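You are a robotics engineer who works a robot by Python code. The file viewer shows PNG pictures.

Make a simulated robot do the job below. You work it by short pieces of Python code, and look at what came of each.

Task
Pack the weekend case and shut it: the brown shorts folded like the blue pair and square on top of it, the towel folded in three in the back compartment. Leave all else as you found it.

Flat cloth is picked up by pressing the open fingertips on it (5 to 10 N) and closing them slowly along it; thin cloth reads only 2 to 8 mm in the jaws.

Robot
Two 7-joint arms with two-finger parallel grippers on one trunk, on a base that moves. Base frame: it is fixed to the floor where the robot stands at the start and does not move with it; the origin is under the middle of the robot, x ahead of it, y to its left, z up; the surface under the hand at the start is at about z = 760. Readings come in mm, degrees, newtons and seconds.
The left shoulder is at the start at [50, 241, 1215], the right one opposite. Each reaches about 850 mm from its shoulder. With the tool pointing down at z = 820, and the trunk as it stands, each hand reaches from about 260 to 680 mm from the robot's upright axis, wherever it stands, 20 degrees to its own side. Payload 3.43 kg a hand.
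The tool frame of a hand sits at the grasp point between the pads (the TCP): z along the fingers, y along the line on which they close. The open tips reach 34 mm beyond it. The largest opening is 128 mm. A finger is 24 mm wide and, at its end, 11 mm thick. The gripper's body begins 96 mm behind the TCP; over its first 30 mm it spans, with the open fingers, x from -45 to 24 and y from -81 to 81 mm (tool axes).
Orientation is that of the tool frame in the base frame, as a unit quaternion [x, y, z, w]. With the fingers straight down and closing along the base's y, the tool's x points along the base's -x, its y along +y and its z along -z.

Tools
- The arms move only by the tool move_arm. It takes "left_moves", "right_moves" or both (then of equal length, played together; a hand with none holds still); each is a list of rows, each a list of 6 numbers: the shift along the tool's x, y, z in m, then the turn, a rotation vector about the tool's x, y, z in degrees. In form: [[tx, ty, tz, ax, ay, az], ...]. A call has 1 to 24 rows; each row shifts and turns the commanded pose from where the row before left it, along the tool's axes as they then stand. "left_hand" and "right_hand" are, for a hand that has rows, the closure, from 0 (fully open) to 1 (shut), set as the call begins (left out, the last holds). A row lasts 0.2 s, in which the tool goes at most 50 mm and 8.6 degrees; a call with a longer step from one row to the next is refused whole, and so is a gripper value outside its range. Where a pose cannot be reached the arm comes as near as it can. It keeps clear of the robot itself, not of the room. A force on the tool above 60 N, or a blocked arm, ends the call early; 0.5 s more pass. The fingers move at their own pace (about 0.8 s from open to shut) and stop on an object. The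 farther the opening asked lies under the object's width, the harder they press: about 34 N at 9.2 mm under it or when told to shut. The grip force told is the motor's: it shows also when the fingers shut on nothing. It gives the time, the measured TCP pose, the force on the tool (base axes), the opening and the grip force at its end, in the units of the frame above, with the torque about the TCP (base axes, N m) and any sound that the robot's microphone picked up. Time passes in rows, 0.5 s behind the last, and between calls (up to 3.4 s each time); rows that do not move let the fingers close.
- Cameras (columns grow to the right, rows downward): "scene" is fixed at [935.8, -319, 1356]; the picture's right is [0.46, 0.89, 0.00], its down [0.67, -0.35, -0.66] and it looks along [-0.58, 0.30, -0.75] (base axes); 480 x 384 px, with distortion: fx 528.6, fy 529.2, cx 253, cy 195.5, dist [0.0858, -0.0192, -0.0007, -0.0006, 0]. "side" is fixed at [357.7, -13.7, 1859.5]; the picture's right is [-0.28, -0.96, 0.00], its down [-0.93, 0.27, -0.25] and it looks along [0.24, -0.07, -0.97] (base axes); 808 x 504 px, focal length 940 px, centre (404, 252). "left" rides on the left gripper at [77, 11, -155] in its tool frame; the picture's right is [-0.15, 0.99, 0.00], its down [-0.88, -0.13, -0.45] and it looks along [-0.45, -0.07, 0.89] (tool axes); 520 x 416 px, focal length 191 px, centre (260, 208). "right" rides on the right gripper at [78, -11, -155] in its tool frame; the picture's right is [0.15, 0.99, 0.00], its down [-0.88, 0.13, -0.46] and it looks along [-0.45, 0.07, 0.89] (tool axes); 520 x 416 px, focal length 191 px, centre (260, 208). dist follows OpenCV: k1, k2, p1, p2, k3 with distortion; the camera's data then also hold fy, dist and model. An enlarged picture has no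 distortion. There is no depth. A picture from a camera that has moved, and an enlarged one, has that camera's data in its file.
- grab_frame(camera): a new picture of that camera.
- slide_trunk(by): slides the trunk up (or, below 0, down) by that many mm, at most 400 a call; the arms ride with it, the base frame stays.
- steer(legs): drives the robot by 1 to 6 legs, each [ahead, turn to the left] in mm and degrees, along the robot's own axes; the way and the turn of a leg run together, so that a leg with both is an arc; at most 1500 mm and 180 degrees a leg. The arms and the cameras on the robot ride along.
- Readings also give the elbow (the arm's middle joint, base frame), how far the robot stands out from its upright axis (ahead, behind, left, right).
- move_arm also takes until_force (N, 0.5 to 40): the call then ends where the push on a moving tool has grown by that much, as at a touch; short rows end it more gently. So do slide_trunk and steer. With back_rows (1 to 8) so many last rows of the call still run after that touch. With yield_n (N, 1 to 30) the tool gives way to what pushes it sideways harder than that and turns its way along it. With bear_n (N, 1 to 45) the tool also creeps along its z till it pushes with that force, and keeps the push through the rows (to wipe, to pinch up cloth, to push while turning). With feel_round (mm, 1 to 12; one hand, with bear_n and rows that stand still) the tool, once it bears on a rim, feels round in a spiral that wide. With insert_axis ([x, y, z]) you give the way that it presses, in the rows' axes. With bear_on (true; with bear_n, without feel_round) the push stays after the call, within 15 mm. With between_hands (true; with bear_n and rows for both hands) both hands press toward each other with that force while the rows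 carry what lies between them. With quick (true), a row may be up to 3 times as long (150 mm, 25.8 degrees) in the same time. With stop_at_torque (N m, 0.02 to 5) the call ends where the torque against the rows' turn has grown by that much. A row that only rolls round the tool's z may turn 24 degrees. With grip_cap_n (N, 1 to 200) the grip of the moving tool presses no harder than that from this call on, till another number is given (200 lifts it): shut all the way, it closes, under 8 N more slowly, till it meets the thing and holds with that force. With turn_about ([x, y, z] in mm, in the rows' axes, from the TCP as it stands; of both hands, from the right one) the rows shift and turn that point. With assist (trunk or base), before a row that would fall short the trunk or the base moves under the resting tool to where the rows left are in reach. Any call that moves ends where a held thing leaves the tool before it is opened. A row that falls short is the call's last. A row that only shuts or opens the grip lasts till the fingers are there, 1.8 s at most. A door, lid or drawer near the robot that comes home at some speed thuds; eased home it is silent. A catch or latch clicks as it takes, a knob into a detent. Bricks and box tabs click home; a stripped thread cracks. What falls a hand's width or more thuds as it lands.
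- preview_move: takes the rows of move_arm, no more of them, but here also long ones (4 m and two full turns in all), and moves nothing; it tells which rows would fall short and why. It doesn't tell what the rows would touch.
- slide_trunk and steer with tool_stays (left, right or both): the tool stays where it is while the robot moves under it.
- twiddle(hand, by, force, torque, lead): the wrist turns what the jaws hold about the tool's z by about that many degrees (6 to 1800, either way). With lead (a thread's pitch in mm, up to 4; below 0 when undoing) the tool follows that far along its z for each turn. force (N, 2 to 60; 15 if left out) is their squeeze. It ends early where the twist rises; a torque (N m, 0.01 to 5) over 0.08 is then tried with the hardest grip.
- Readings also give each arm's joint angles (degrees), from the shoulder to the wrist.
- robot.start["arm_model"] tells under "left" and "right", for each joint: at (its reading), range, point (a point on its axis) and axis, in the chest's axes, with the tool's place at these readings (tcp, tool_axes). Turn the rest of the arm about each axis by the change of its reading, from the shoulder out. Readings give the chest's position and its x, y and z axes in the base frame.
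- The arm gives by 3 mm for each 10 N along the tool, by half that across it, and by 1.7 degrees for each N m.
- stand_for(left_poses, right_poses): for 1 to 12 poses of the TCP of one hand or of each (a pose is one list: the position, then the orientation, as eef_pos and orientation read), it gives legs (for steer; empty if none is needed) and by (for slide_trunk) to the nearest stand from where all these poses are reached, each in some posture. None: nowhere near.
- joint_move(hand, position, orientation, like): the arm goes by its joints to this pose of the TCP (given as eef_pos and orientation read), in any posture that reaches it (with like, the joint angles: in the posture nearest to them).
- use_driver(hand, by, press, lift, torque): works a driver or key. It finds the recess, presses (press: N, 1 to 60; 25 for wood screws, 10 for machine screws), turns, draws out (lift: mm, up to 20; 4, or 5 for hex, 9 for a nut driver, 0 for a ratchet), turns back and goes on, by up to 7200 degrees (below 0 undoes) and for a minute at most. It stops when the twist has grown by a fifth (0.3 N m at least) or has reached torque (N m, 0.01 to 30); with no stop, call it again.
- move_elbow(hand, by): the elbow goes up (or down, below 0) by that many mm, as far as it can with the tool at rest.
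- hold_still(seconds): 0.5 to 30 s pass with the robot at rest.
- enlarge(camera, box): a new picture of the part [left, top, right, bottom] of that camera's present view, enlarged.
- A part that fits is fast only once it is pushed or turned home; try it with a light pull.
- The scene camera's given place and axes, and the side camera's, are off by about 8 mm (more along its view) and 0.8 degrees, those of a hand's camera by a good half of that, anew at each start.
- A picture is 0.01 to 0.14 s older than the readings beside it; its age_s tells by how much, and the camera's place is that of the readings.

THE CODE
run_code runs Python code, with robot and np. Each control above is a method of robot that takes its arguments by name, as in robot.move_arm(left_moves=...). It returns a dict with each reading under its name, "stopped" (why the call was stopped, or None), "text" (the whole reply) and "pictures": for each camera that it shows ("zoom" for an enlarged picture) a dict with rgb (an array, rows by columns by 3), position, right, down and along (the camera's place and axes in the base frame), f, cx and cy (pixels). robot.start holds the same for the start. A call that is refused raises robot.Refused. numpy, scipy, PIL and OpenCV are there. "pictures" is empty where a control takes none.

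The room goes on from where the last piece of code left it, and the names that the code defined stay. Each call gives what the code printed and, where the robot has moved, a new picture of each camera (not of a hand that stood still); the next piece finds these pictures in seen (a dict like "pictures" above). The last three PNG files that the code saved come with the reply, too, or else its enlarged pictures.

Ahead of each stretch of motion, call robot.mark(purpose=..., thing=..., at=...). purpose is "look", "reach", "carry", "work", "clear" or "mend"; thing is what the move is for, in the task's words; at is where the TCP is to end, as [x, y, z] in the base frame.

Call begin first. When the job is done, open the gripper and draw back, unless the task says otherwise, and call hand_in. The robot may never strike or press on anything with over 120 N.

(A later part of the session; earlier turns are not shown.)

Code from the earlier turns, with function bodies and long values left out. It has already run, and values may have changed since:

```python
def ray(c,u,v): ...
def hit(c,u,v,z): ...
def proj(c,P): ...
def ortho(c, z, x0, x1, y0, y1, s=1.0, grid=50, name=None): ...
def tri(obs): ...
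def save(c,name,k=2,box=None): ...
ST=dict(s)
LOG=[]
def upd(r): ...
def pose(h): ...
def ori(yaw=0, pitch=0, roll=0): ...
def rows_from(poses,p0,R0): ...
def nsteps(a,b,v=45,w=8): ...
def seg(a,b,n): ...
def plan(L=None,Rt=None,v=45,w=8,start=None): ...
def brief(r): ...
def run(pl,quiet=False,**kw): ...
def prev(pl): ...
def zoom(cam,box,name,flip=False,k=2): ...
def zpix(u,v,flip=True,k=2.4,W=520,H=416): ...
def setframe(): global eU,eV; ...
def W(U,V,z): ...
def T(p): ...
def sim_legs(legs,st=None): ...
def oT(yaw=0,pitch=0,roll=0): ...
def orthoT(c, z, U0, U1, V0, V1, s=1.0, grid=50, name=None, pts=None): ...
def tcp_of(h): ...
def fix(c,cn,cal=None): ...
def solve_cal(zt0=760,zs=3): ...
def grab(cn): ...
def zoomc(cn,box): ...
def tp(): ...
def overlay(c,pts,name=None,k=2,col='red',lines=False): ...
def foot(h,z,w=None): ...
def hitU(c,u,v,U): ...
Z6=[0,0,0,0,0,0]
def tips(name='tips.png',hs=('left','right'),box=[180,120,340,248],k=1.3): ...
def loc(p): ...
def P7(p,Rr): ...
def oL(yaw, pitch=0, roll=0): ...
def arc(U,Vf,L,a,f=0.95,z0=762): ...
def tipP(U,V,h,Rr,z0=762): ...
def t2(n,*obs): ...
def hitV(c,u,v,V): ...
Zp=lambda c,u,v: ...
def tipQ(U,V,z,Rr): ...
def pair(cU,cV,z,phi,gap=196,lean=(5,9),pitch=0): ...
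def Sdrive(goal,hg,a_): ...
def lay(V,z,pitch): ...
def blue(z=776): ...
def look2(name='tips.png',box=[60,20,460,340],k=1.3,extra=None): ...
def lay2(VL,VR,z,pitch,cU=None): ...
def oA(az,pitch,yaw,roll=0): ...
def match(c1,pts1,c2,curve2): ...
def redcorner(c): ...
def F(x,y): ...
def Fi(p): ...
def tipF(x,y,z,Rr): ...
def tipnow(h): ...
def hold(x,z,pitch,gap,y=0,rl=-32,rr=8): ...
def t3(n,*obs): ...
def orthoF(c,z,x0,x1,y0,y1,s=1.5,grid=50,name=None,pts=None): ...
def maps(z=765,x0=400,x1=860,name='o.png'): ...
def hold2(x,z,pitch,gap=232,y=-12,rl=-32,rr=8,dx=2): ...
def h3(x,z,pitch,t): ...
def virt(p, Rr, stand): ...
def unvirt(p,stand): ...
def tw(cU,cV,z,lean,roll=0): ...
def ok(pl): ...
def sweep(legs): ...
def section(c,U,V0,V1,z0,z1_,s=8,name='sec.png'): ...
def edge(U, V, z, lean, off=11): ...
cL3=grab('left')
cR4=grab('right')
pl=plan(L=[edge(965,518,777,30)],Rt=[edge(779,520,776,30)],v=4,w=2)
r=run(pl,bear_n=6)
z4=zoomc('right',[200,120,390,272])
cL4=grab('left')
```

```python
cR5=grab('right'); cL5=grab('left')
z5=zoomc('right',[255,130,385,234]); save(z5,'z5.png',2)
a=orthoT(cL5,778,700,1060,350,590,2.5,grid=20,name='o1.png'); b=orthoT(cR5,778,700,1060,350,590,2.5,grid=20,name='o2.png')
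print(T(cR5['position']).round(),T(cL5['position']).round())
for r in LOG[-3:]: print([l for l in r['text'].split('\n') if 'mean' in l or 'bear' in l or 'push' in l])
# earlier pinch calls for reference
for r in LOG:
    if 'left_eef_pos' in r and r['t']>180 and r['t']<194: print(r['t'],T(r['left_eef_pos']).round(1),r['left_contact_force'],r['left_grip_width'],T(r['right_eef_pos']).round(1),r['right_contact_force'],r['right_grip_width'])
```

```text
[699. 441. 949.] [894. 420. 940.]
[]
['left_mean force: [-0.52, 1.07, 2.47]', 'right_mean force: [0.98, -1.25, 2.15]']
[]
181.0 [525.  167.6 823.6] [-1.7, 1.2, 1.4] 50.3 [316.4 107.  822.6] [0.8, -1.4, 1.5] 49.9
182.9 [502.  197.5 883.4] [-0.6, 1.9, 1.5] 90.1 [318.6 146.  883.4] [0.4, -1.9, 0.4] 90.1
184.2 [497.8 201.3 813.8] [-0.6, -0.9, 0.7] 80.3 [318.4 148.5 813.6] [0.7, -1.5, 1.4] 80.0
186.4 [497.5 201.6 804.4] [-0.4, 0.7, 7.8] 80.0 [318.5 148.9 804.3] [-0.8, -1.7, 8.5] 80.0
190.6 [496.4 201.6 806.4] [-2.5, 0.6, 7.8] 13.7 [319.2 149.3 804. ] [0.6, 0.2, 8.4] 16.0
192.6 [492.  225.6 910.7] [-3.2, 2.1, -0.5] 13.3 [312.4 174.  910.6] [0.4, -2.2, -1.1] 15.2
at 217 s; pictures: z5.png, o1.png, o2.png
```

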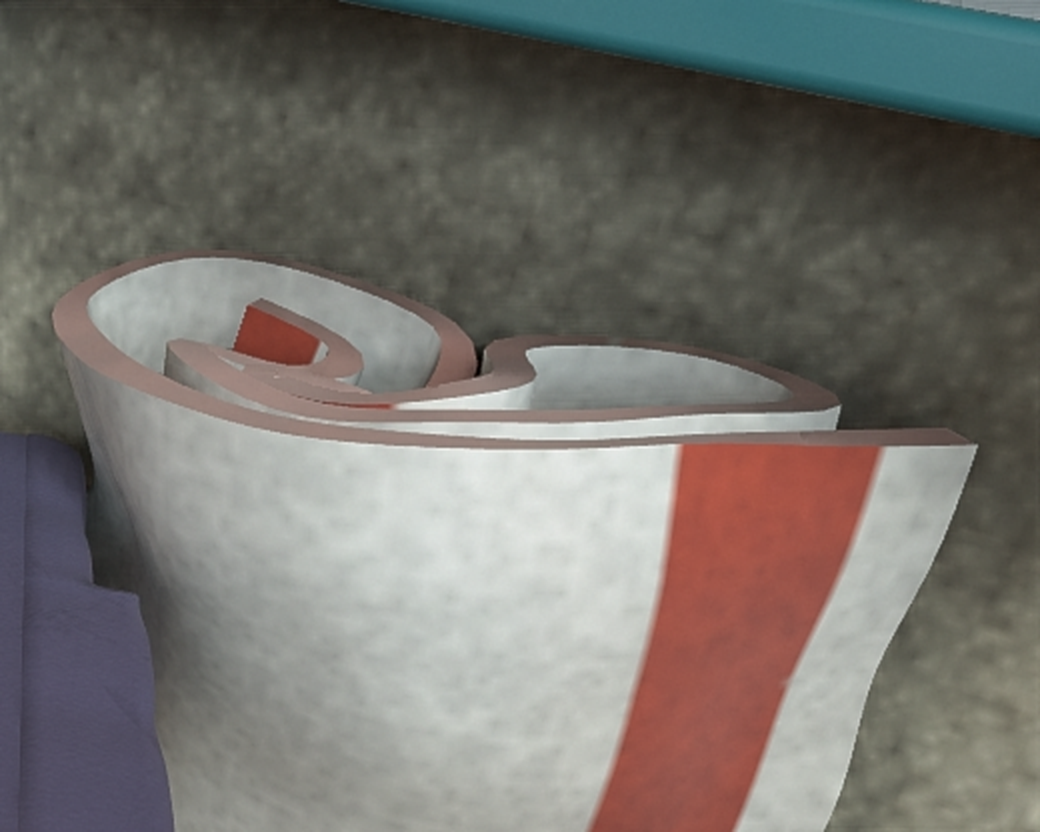

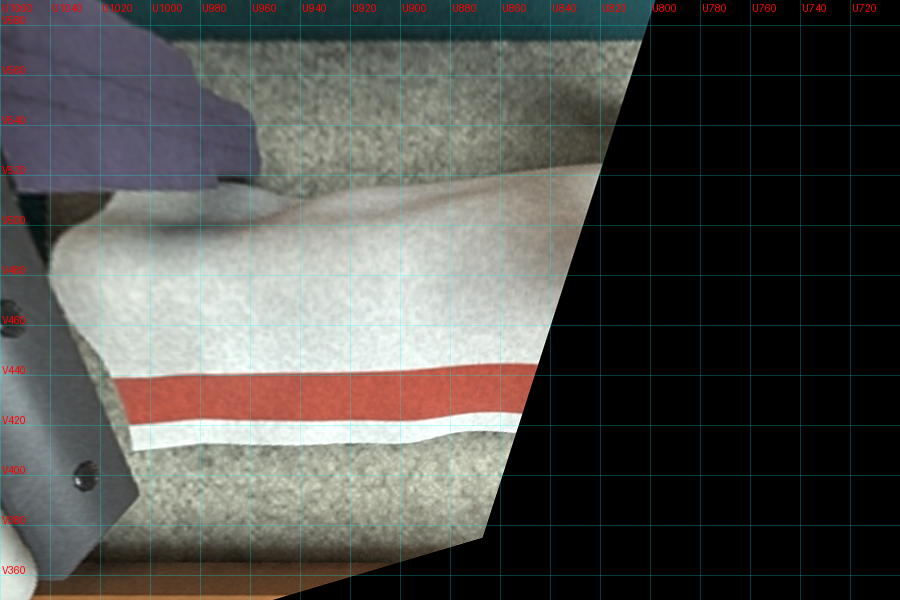

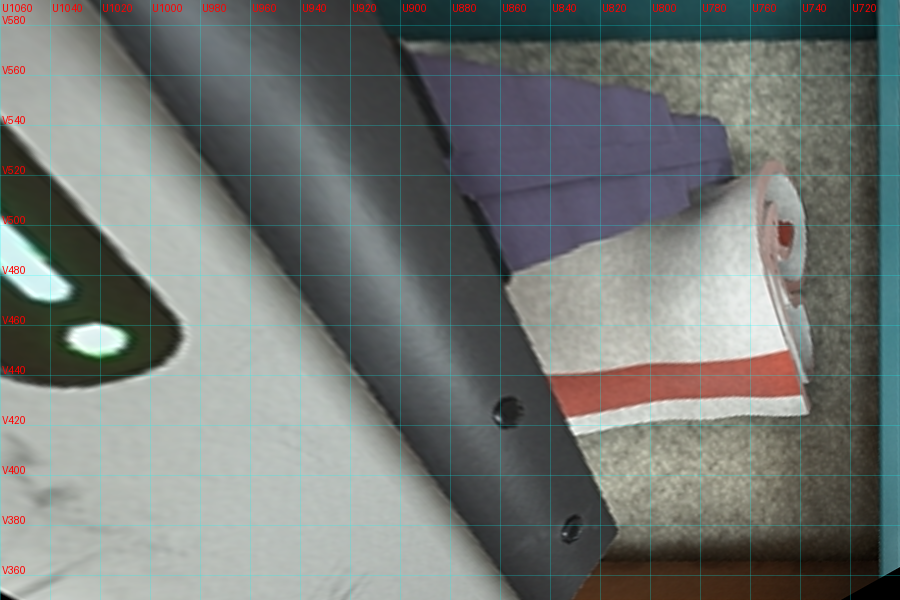

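```python
robot.mark(purpose='mend',thing='towel',at=W(872,445,815).round().tolist())
L=[edge(965,520,822,27),tipQ(965,480,842,oL(90,14)),tipQ(965,447,820,oL(90,8)),tipQ(965,447,795,oL(90,8))]
Rt=[edge(779,522,822,27),tipQ(779,484,842,oL(90,14)),tipQ(779,452,820,oL(90,8)),tipQ(779,452,795,oL(90,8))]
pl=plan(L=L,Rt=Rt,v=[25,25,22,13],w=6); g,t=ok(pl); print(g,t)
g2,t2_=ok(plan(L=L+[tipQ(965,447,775,oL(90,8))],Rt=Rt+[tipQ(779,452,775,oL(90,8))],v=45)); print(g2,t2_)
if g and g2:
    r=run(pl); print('elbow',T(ST['left_elbow']).round())
    z4=zoomc('right',[170,110,330,238]); save(z4,'z4.png',1.5); cL4=grab('left'); save(cL4,'l.png',2)
```

```text
True every row is in reach
True every row is in reach
t=218.7 stopped=None
left: p=[1389.3, -253.0, 828.7] q=[0.051, 0.996, -0.071, -0.005] F=[-2.5, -0.2, 2.4] w=0.0 g=26.7 el=[1487.0, 43.0, 1175.0] j=[84.2, 10.9, -118.8, 40.6, -72.8, 58.8, -71.0]
right: p=[1203.4, -239.1, 828.8] q=[0.048, 0.996, -0.073, -0.004] F=[0.9, -1.1, 0.5] w=0.0 g=24.2 el=[1034.0, 36.0, 1113.0] j=[68.7, -9.8, -68.8, 27.6, 52.6, -76.3, -44.4]
base=[1182.1, 382.2, -86.5] chest=[1183.8, 380.2, 1215.5] out=[700.0, 280.0, 350.0, 300.0]
left joints allow a turn about the tool's z of: [100.0, -250.0]
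right joints allow a turn about the tool's z of: [220.0, -130.0]
elbow [1032.  137. 1175.]
at 219 s; pictures: scene, right, left, side, z4.png, l.png
```

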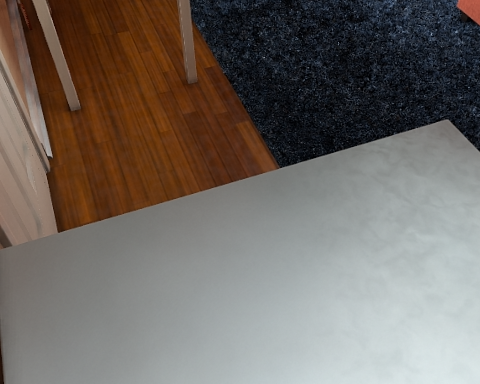

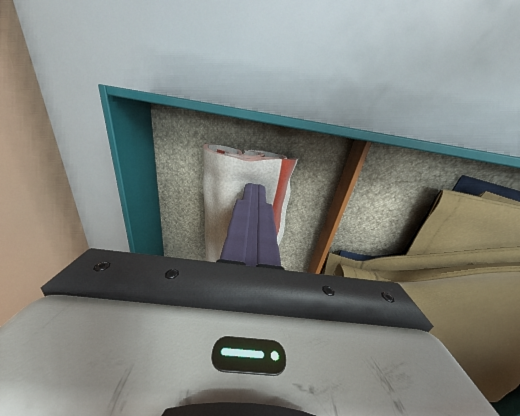

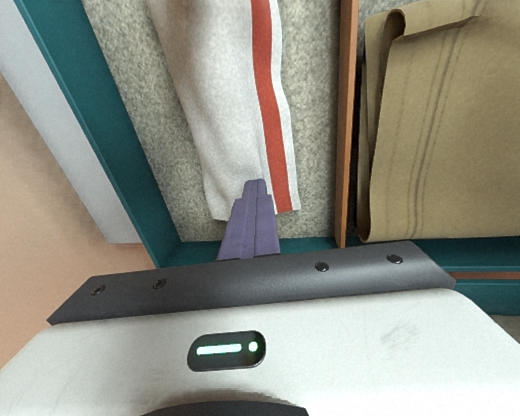

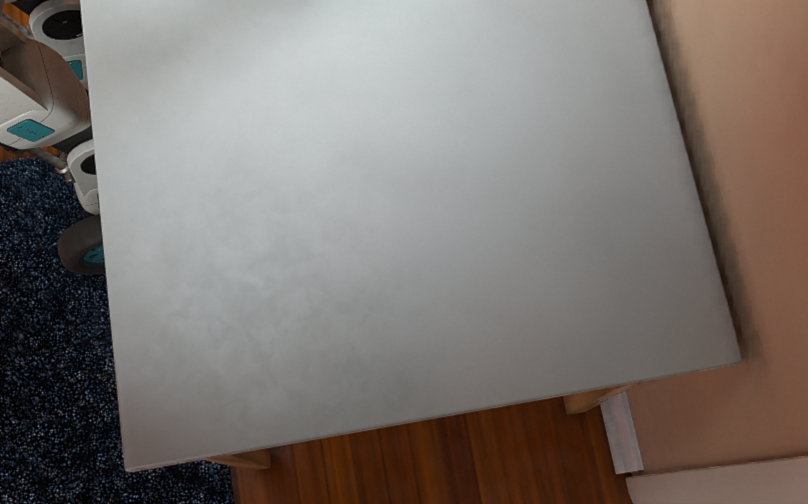

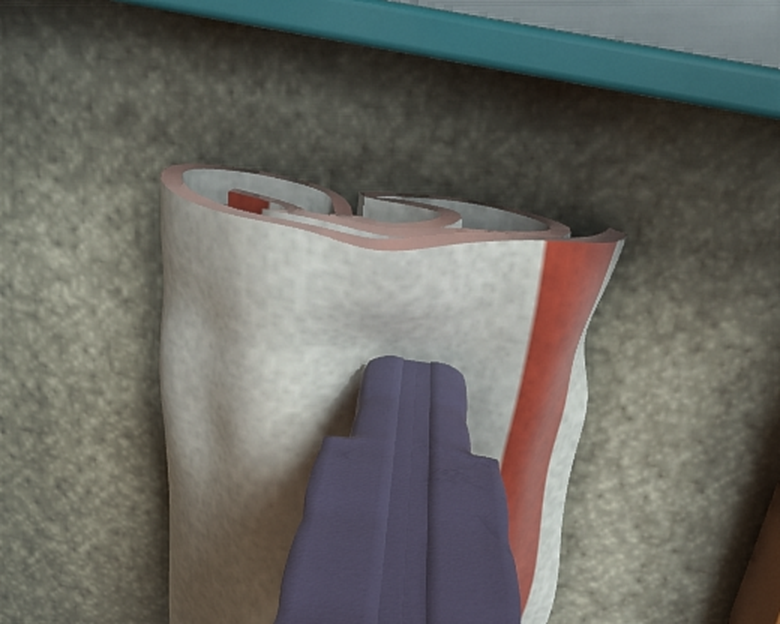

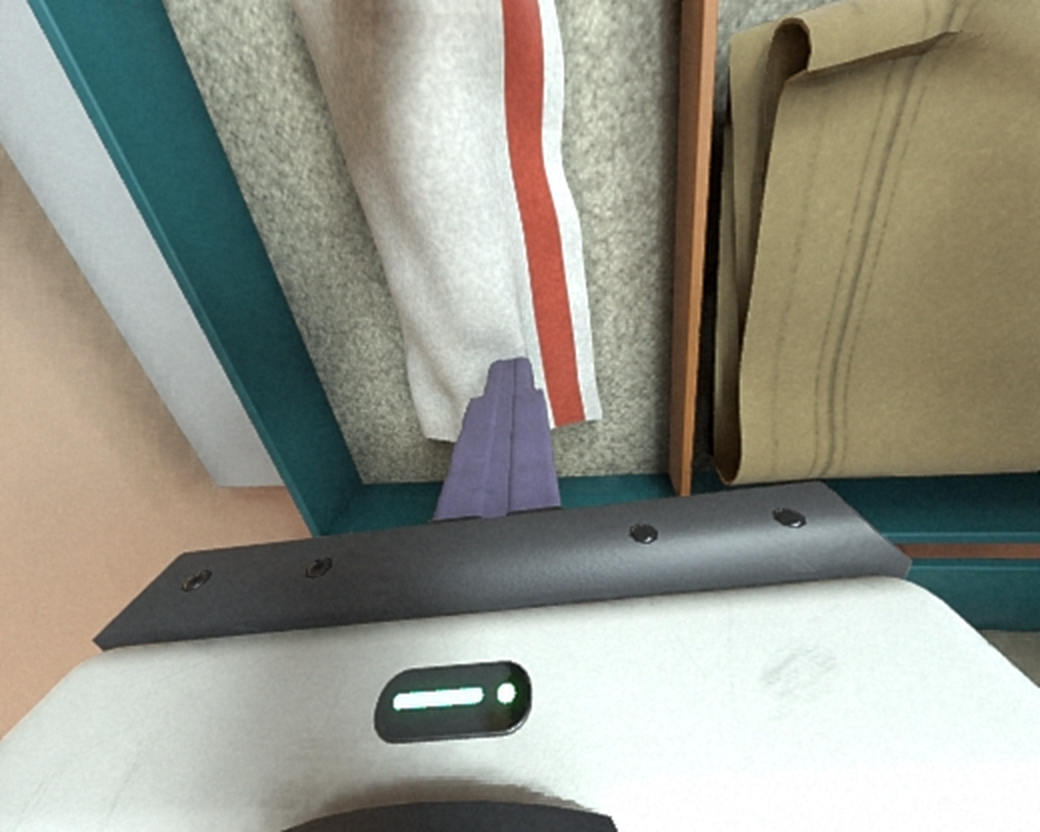

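```python
for n,(u,v),z in [('near fold',(568,235),777),('pleat near tip',(462,218),787),('flap edge',(622,238),775),('far fold',(162,175),778),('neck',(355,205),775)]:
    print(n,T(hit(z4,u/1.5,v/1.5,z)).round())
cR6=grab('right'); cL6=grab('left')
a=orthoT(cL6,778,700,1060,350,590,2.5,grid=20,name='o1.png'); b=orthoT(cR6,778,700,1060,350,590,2.5,grid=20,name='o2.png')
```

```text
near fold [739. 424. 777.]
pleat near tip [738. 447. 787.]
flap edge [738. 412. 775.]
far fold [742. 516. 778.]
neck [741. 472. 775.]
at 219 s; pictures: o1.png, o2.png
```

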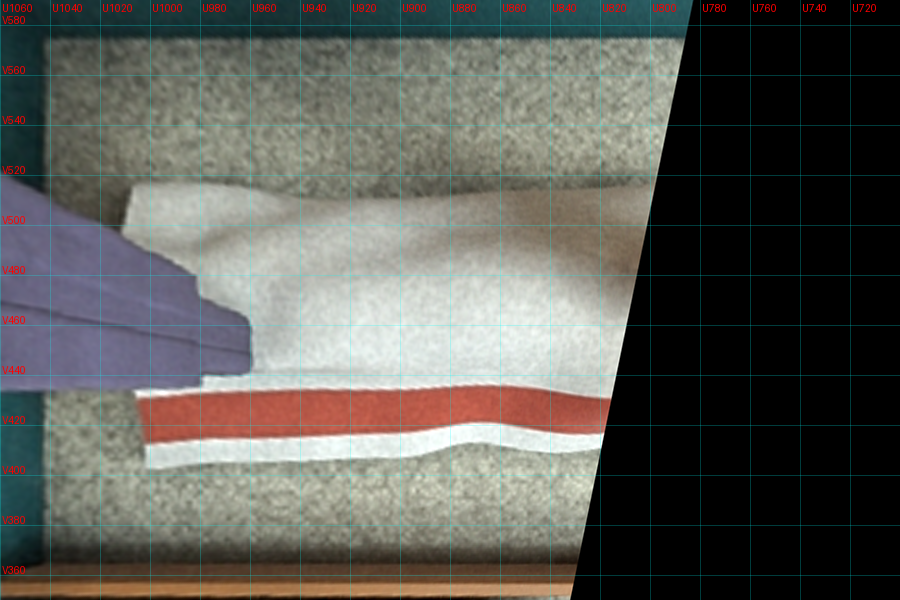

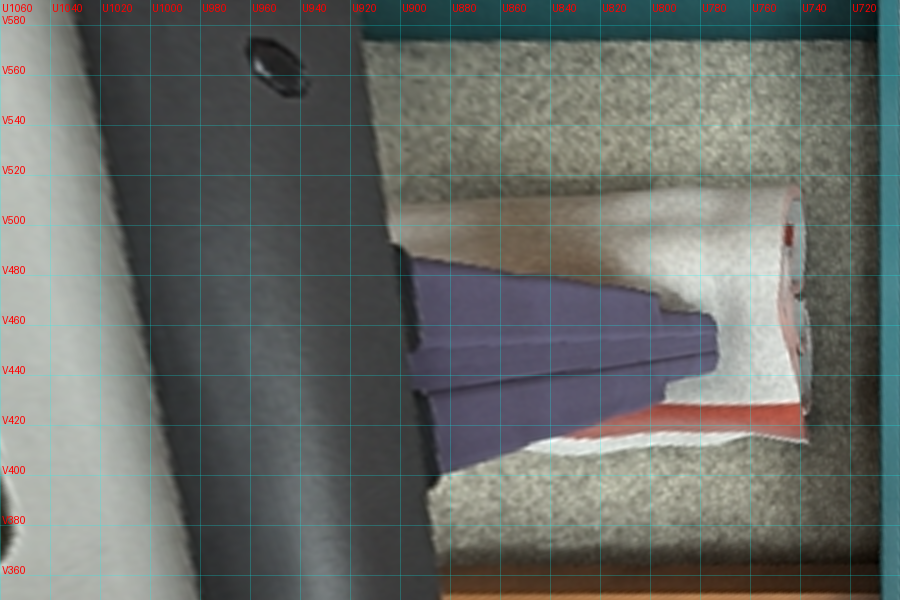

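```python
O=oL(90,6)
L=[tipQ(965,447,818,O),tipQ(965,431,818,O),tipQ(965,433,797,O),tipQ(965,437,780,O)]
Rt=[tipQ(779,452,818,O),tipQ(779,431,818,O),tipQ(779,433,797,O),tipQ(779,437,780,O)]
pl=plan(L=L,Rt=Rt,v=[24,20,11,7],w=6); g,t=ok(pl); print(g,t)
if g:
    robot.mark(purpose='mend',thing='towel',at=W(872,434,812).round().tolist())
    r=run(pl,quiet=True); tp()
    r=upd(robot.move_arm(left_moves=[Z6]*6,right_moves=[Z6]*6,bear_n=9)); brief(r)
    for h in('left','right'): print(h,T(tipnow(h)).round(1))
    z4=zoomc('right',[150,100,310,228]); save(z4,'z4.png',1.5); cL4=grab('left'); save(cL4,'l.png',2)
```

```text
True every row is in reach
left UVz [964.3 433.5 814.3] F [-0.7, 0.2, 1.9] w 0.0
right UVz [779.4 433.6 815.2] F [0.6, 1.4, 2.2] w 0.0
base UV [ 695. -169.] rel heading 9.3
t=222.2 stopped=None
left: p=[1389.5, -245.5, 810.8] q=[0.051, 0.997, -0.056, -0.002] F=[-0.8, 3.3, 8.0] w=0.0 g=26.5 el=[1477.0, 43.0, 1160.0] j=[81.4, 9.1, -118.0, 36.4, -72.8, 60.0, -73.0]
right: p=[1205.7, -226.3, 811.5] q=[0.051, 0.997, -0.055, -0.003] F=[0.1, 1.6, 7.3] w=0.0 g=24.5 el=[1043.0, 41.0, 1107.0] j=[67.4, -11.6, -67.5, 24.0, 52.2, -75.7, -45.7]
base=[1182.1, 382.2, -86.5] chest=[1183.5, 381.8, 1215.6] out=[690.0, 280.0, 340.0, 300.0]
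left joints allow a turn about the tool's z of: [100.0, -250.0]
right joints allow a turn about the tool's z of: [220.0, -120.0]
left [964.4 438.1 777. ]
right [779.5 437.5 777.7]
at 222 s; pictures: scene, right, left, side, z4.png, l.png
```

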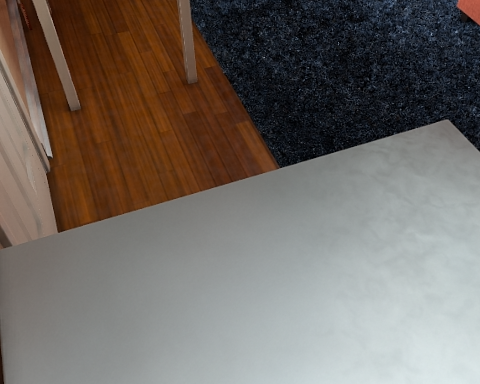

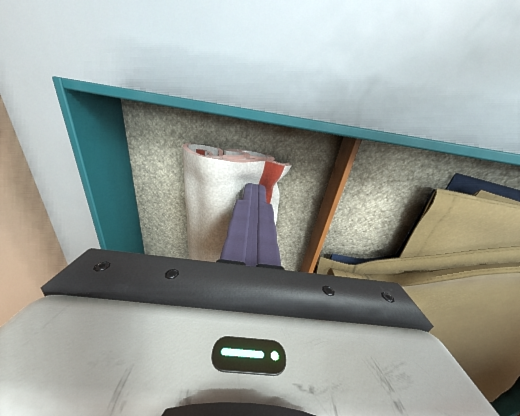

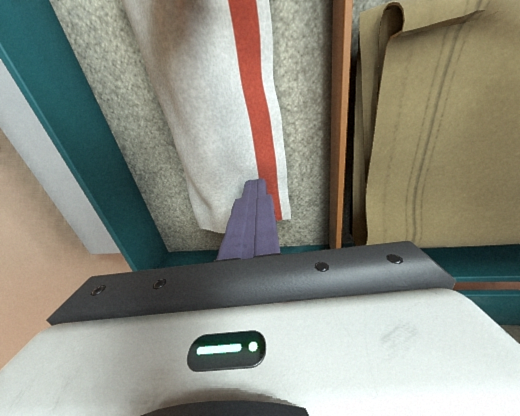

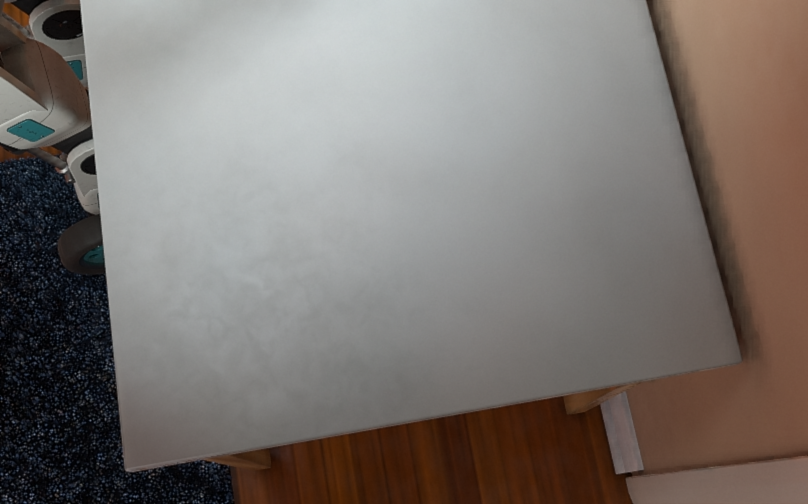

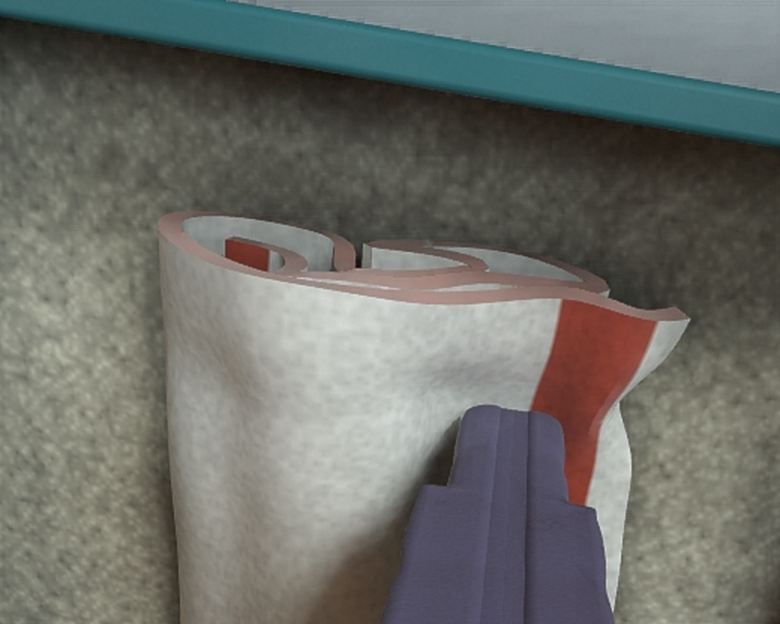

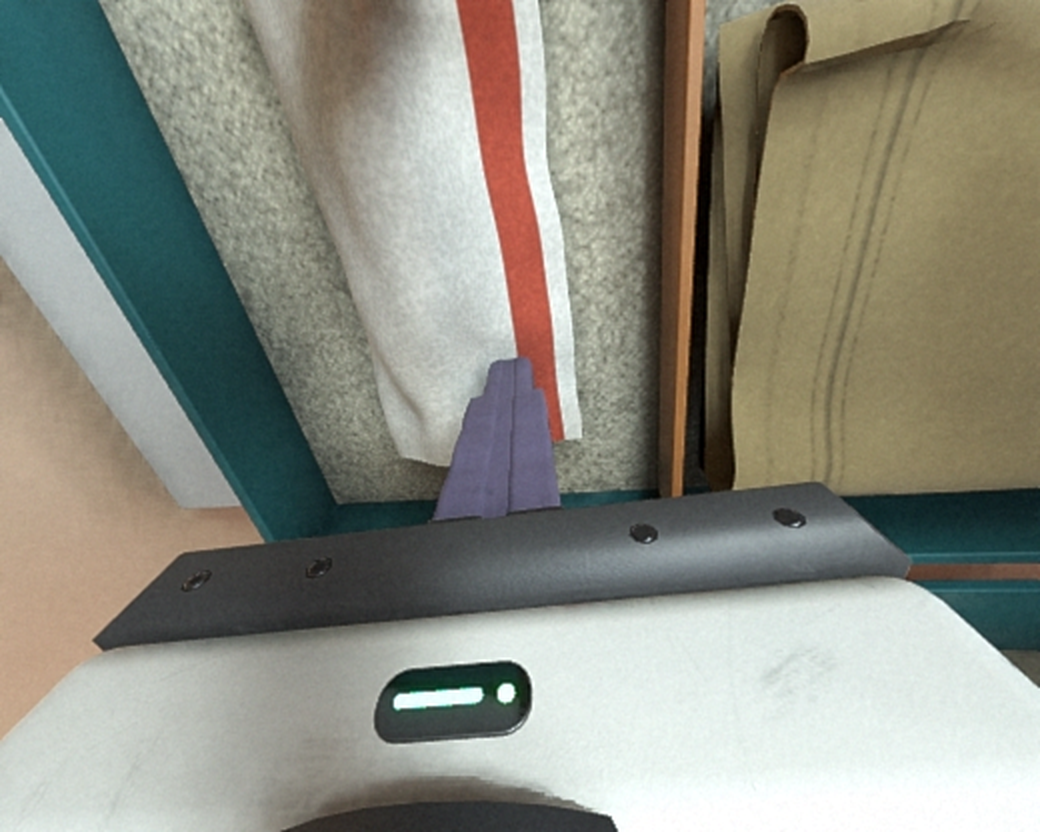

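```python
robot.mark(purpose='mend',thing='towel',at=W(872,414,811).round().tolist())
O=oL(90,2)
pl=plan(L=[tipQ(964.4,416,776.6,O)],Rt=[tipQ(779.5,415.5,777.2,O)],v=3,w=2); print(ok(pl)[0],len(pl['left_moves']))
r=run(pl,bear_n=9)
for h in('left','right'): print(h,T(tipnow(h)).round(1))
z4=zoomc('right',[140,95,310,231]); save(z4,'z4.png',1.5); cL4=grab('left'); save(cL4,'l.png',2)
```

```text
True 7
t=224.1 stopped=None
left: p=[1391.7, -227.9, 807.2] q=[0.047, 0.999, -0.021, 0.001] F=[-1.7, -2.5, 5.2] w=0.0 g=26.3 el=[1481.0, 44.0, 1160.0] j=[81.5, 9.7, -118.0, 37.7, -72.0, 63.4, -72.5]
right: p=[1207.7, -210.1, 807.4] q=[0.05, 0.999, -0.02, -0.003] F=[-0.3, -2.6, 6.4] w=0.0 g=24.9 el=[1046.0, 42.0, 1106.0] j=[67.0, -12.1, -66.3, 23.3, 53.6, -78.5, -46.8]
base=[1182.1, 382.2, -86.5] chest=[1183.4, 380.7, 1215.5] out=[680.0, 280.0, 350.0, 300.0]
left joints allow a turn about the tool's z of: [100.0, -250.0]
right joints allow a turn about the tool's z of: [220.0, -120.0]
left [964.9 418.  773.2]
right [779.7 418.8 773.4]
at 224 s; pictures: scene, right, left, side, z4.png, l.png
```

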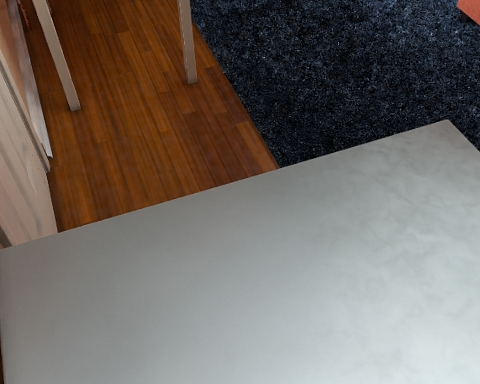

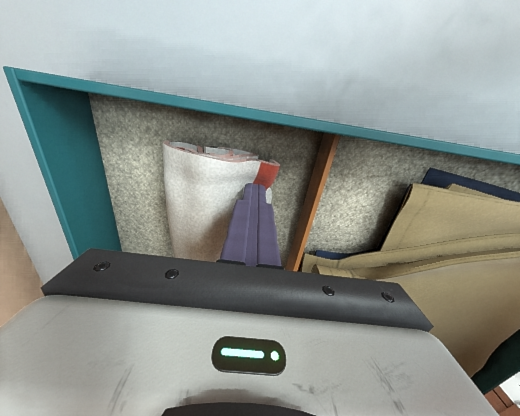

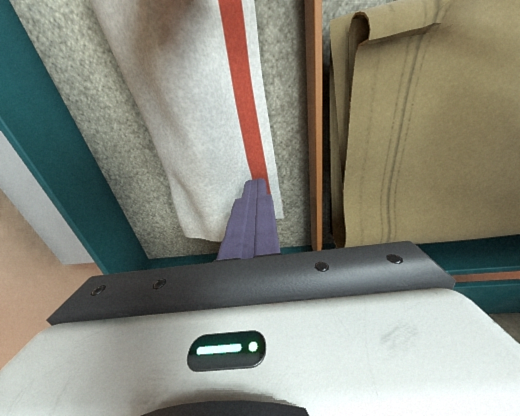

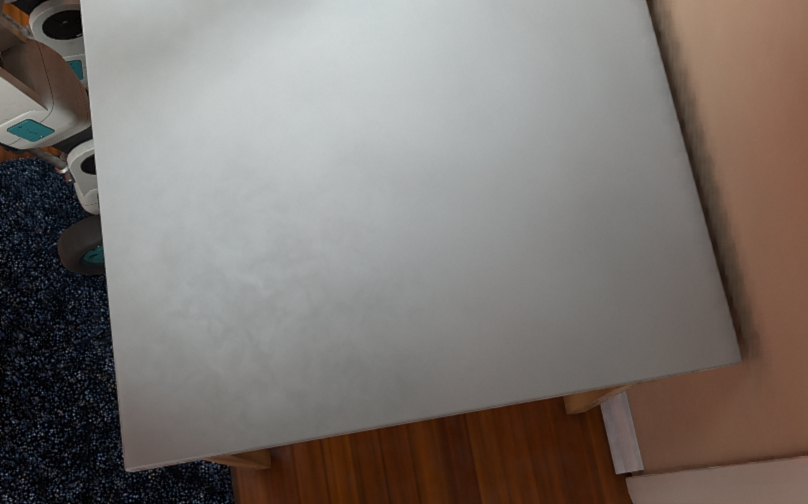

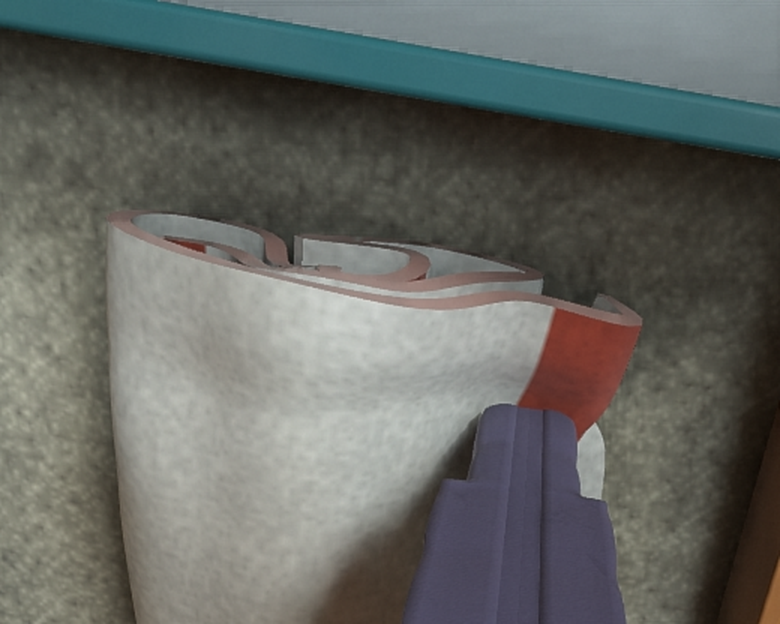

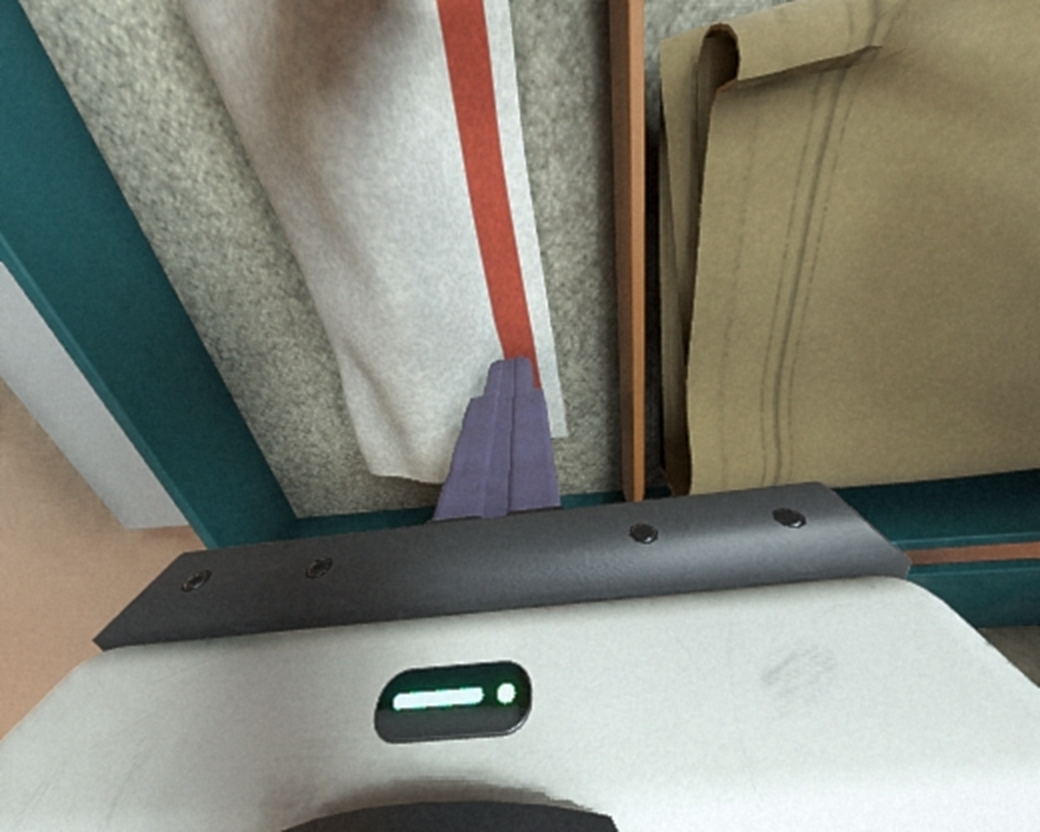

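```python
import types,linecache
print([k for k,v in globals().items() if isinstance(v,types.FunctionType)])
import re
srcs=[(k,''.join(v[2])) for k,v in linecache.cache.items() if len(v)>2 and isinstance(v[2],list) and 'grip_cap_n' in ''.join(v[2]) and 'site-packages' not in k]
for k,s in srcs[-3:]:
    print('---',k); print(s[:1500])
for n,(u,v),z in [('near fold',(542,280),777),('pleat near tip',(428,268),787),('flap edge',(640,320),778),('far fold',(108,218),778),('neck',(293,245),775)]:
    print(n,T(hit(z4,u/1.5,v/1.5,z)).round())
cR6=grab('right'); cL6=grab('left')
a=orthoT(cL6,774,700,1060,350,590,2.5,grid=20,name='o1.png'); b=orthoT(cR6,774,700,1060,350,590,2.5,grid=20,name='o2.png')
```

```text
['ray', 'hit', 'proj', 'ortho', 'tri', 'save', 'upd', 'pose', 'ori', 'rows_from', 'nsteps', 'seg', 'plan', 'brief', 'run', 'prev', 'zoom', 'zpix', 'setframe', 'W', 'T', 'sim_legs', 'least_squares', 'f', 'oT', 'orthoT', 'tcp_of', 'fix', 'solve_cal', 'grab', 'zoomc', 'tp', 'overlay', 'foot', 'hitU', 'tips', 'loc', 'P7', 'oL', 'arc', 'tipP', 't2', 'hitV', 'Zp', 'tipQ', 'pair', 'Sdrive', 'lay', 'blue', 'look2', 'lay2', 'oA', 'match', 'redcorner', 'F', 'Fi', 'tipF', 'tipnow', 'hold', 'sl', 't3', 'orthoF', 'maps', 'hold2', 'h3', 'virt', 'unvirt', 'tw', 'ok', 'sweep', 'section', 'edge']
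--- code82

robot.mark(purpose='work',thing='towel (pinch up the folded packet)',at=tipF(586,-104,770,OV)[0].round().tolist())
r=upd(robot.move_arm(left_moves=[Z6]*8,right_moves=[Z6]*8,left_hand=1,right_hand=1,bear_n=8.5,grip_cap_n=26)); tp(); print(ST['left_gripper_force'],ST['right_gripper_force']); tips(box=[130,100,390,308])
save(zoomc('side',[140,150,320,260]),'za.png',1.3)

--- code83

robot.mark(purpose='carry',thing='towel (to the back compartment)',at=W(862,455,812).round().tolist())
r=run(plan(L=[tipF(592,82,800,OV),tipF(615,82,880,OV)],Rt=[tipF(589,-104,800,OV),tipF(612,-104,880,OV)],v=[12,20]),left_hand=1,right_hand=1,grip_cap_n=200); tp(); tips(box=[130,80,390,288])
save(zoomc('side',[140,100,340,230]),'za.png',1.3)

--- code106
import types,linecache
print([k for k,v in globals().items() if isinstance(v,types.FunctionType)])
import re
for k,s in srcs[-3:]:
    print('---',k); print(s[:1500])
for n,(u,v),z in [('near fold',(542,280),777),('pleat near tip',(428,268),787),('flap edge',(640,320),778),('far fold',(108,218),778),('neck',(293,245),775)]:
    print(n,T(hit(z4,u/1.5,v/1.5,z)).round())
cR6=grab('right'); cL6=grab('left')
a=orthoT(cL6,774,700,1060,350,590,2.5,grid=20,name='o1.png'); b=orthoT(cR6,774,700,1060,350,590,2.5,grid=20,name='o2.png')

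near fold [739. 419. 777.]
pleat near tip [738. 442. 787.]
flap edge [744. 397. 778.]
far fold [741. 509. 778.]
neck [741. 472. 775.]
at 224 s; pictures: o1.png, o2.png
```

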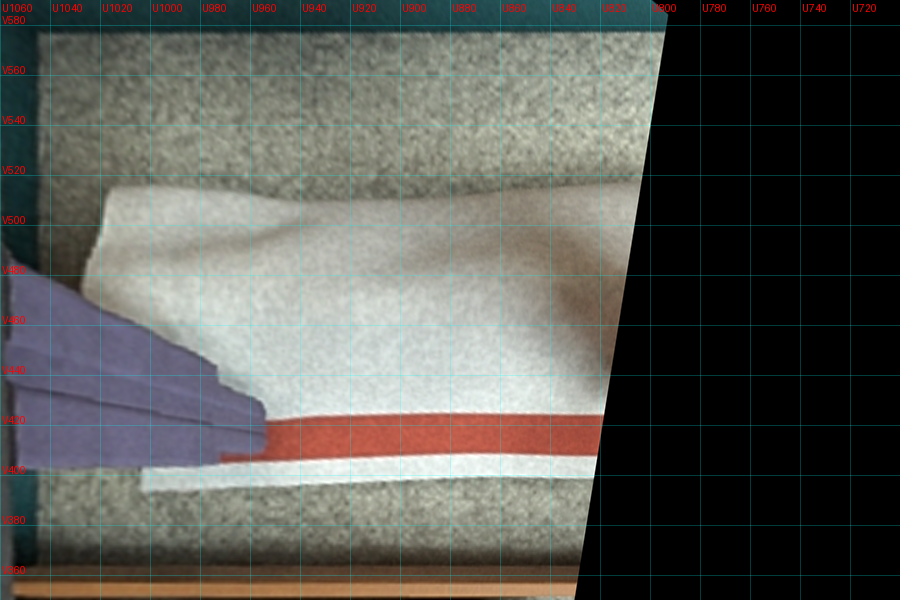

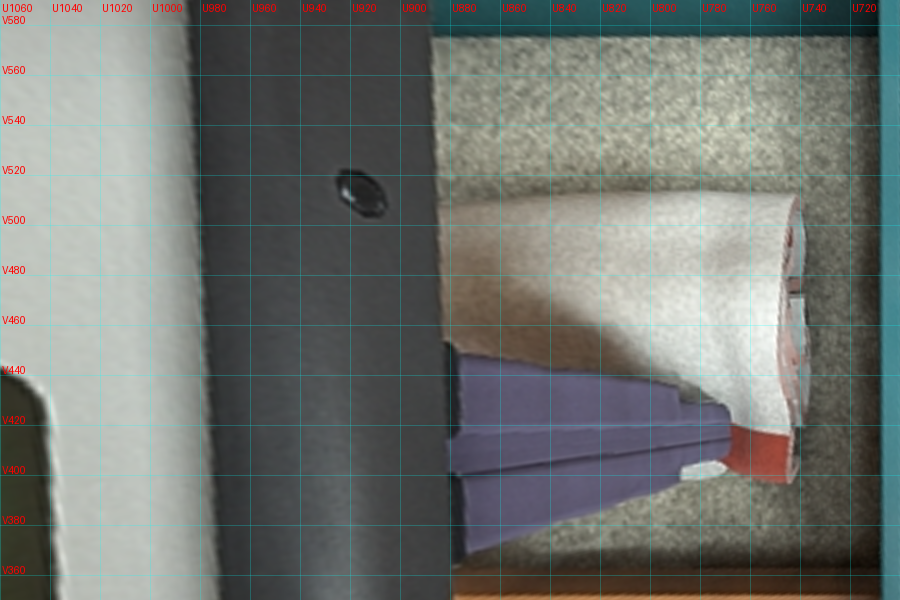

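```python
robot.mark(purpose='mend',thing='towel',at=W(872,428,808).round().tolist())
O=oL(90,3); O7=oL(90,7)
r=run(plan(L=[tipQ(965,417,781,O)],Rt=[tipQ(779.5,417,781,O)],v=9),quiet=True)
pl=plan(L=[tipQ(965,432,780,O7)],Rt=[tipQ(779.5,432,780,O7)],v=3.2,w=2); print(ok(pl)[0])
r=run(pl,left_hand=1-42/128,right_hand=1-42/128)
for h in('left','right'): print(h,T(tipnow(h)).round(1))
z4=zoomc('right',[150,100,320,236]); save(z4,'z4.png',1.5); cL4=grab('left'); save(cL4,'l.png',2)
```

```text
True
t=226.5 stopped=None
left: p=[1391.6, -239.1, 813.5] q=[0.053, 0.997, -0.059, -0.007] F=[-1.4, 0.9, 0.4] w=42.1 g=0.0 el=[1495.0, 45.0, 1169.0] j=[83.1, 12.4, -118.3, 43.2, -74.2, 58.5, -70.0]
right: p=[1206.1, -220.4, 814.3] q=[0.052, 0.997, -0.061, 0.0] F=[1.5, 0.4, 2.3] w=42.1 g=0.0 el=[1020.0, 39.0, 1095.0] j=[65.3, -7.2, -67.4, 34.5, 50.5, -78.3, -41.0]
base=[1182.1, 382.2, -86.5] chest=[1184.0, 380.2, 1215.5] out=[690.0, 280.0, 360.0, 300.0]
left joints allow a turn about the tool's z of: [100.0, -250.0]
right joints allow a turn about the tool's z of: [220.0, -130.0]
left [965.5 431.7 779.7]
right [779.5 432.  780.6]
at 227 s; pictures: scene, right, left, side, z4.png, l.png
```

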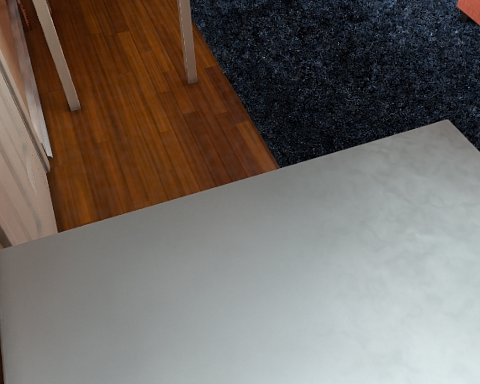

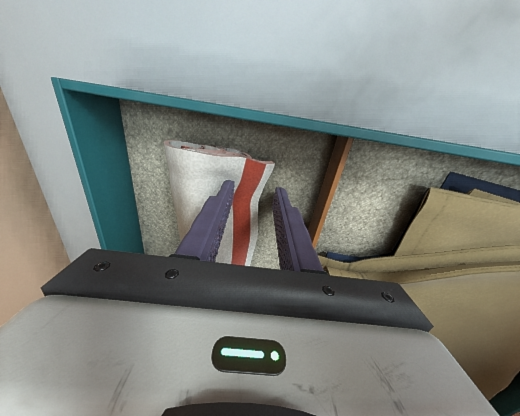

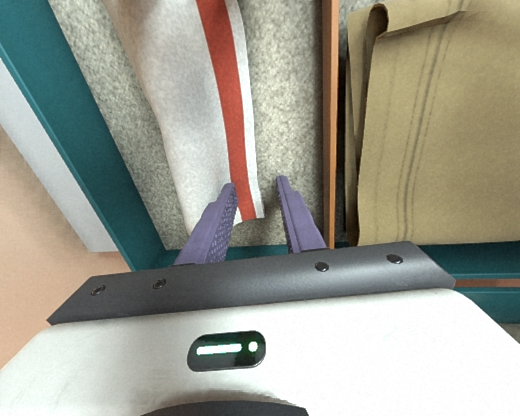

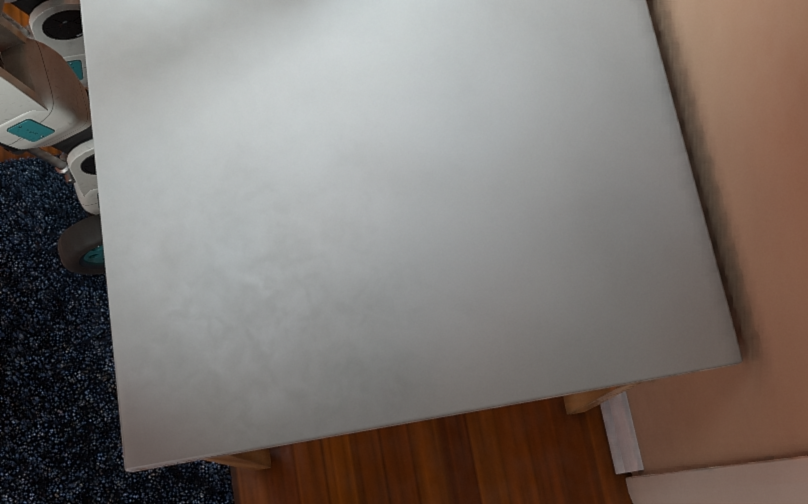

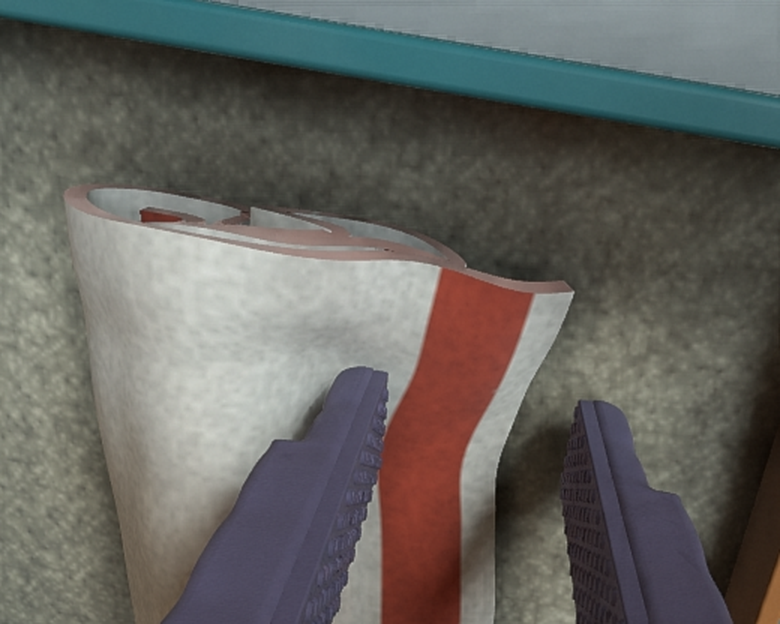

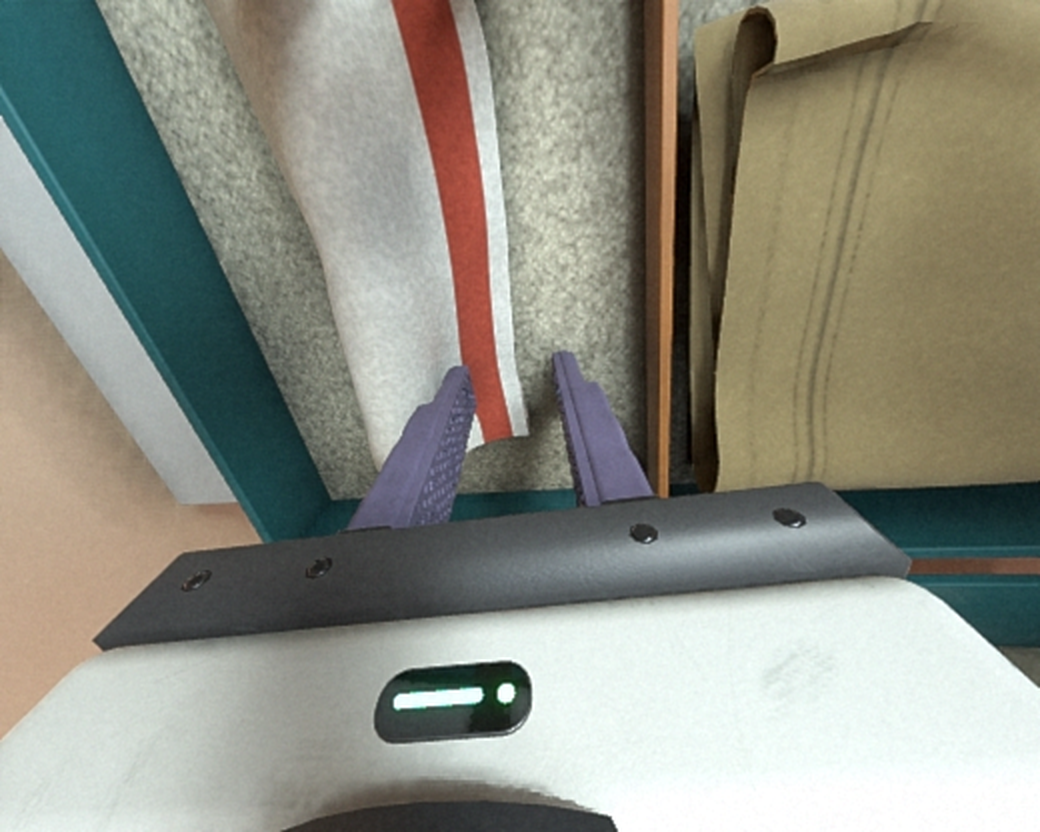

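```python
z5=zoomc('right',[158,118,283,218]); save(z5,'z5.png',2)
for n,(u,v),z in [('near fold',(466,264),777),('pleat near tip',(332,231),785),('flap edge',(573,290),778),('far fold',(66,192),778),('neck',(250,212),775)]:
    print(n,T(hit(z4,u/1.5,v/1.5,z)).round())
cR6=grab('right'); cL6=grab('left')
a=orthoT(cL6,776,700,1060,350,590,2.5,grid=20,name='o1.png'); b=orthoT(cR6,776,700,1060,350,590,2.5,grid=20,name='o2.png')
print(T(ST['left_elbow']))
```

```text
near fold [743. 439. 777.]
pleat near tip [739. 467. 785.]
flap edge [744. 415. 778.]
far fold [742. 530. 778.]
neck [740. 489. 775.]
[1039.92565874  134.59800999 1169.        ]
at 227 s; pictures: z5.png, o1.png, o2.png
```

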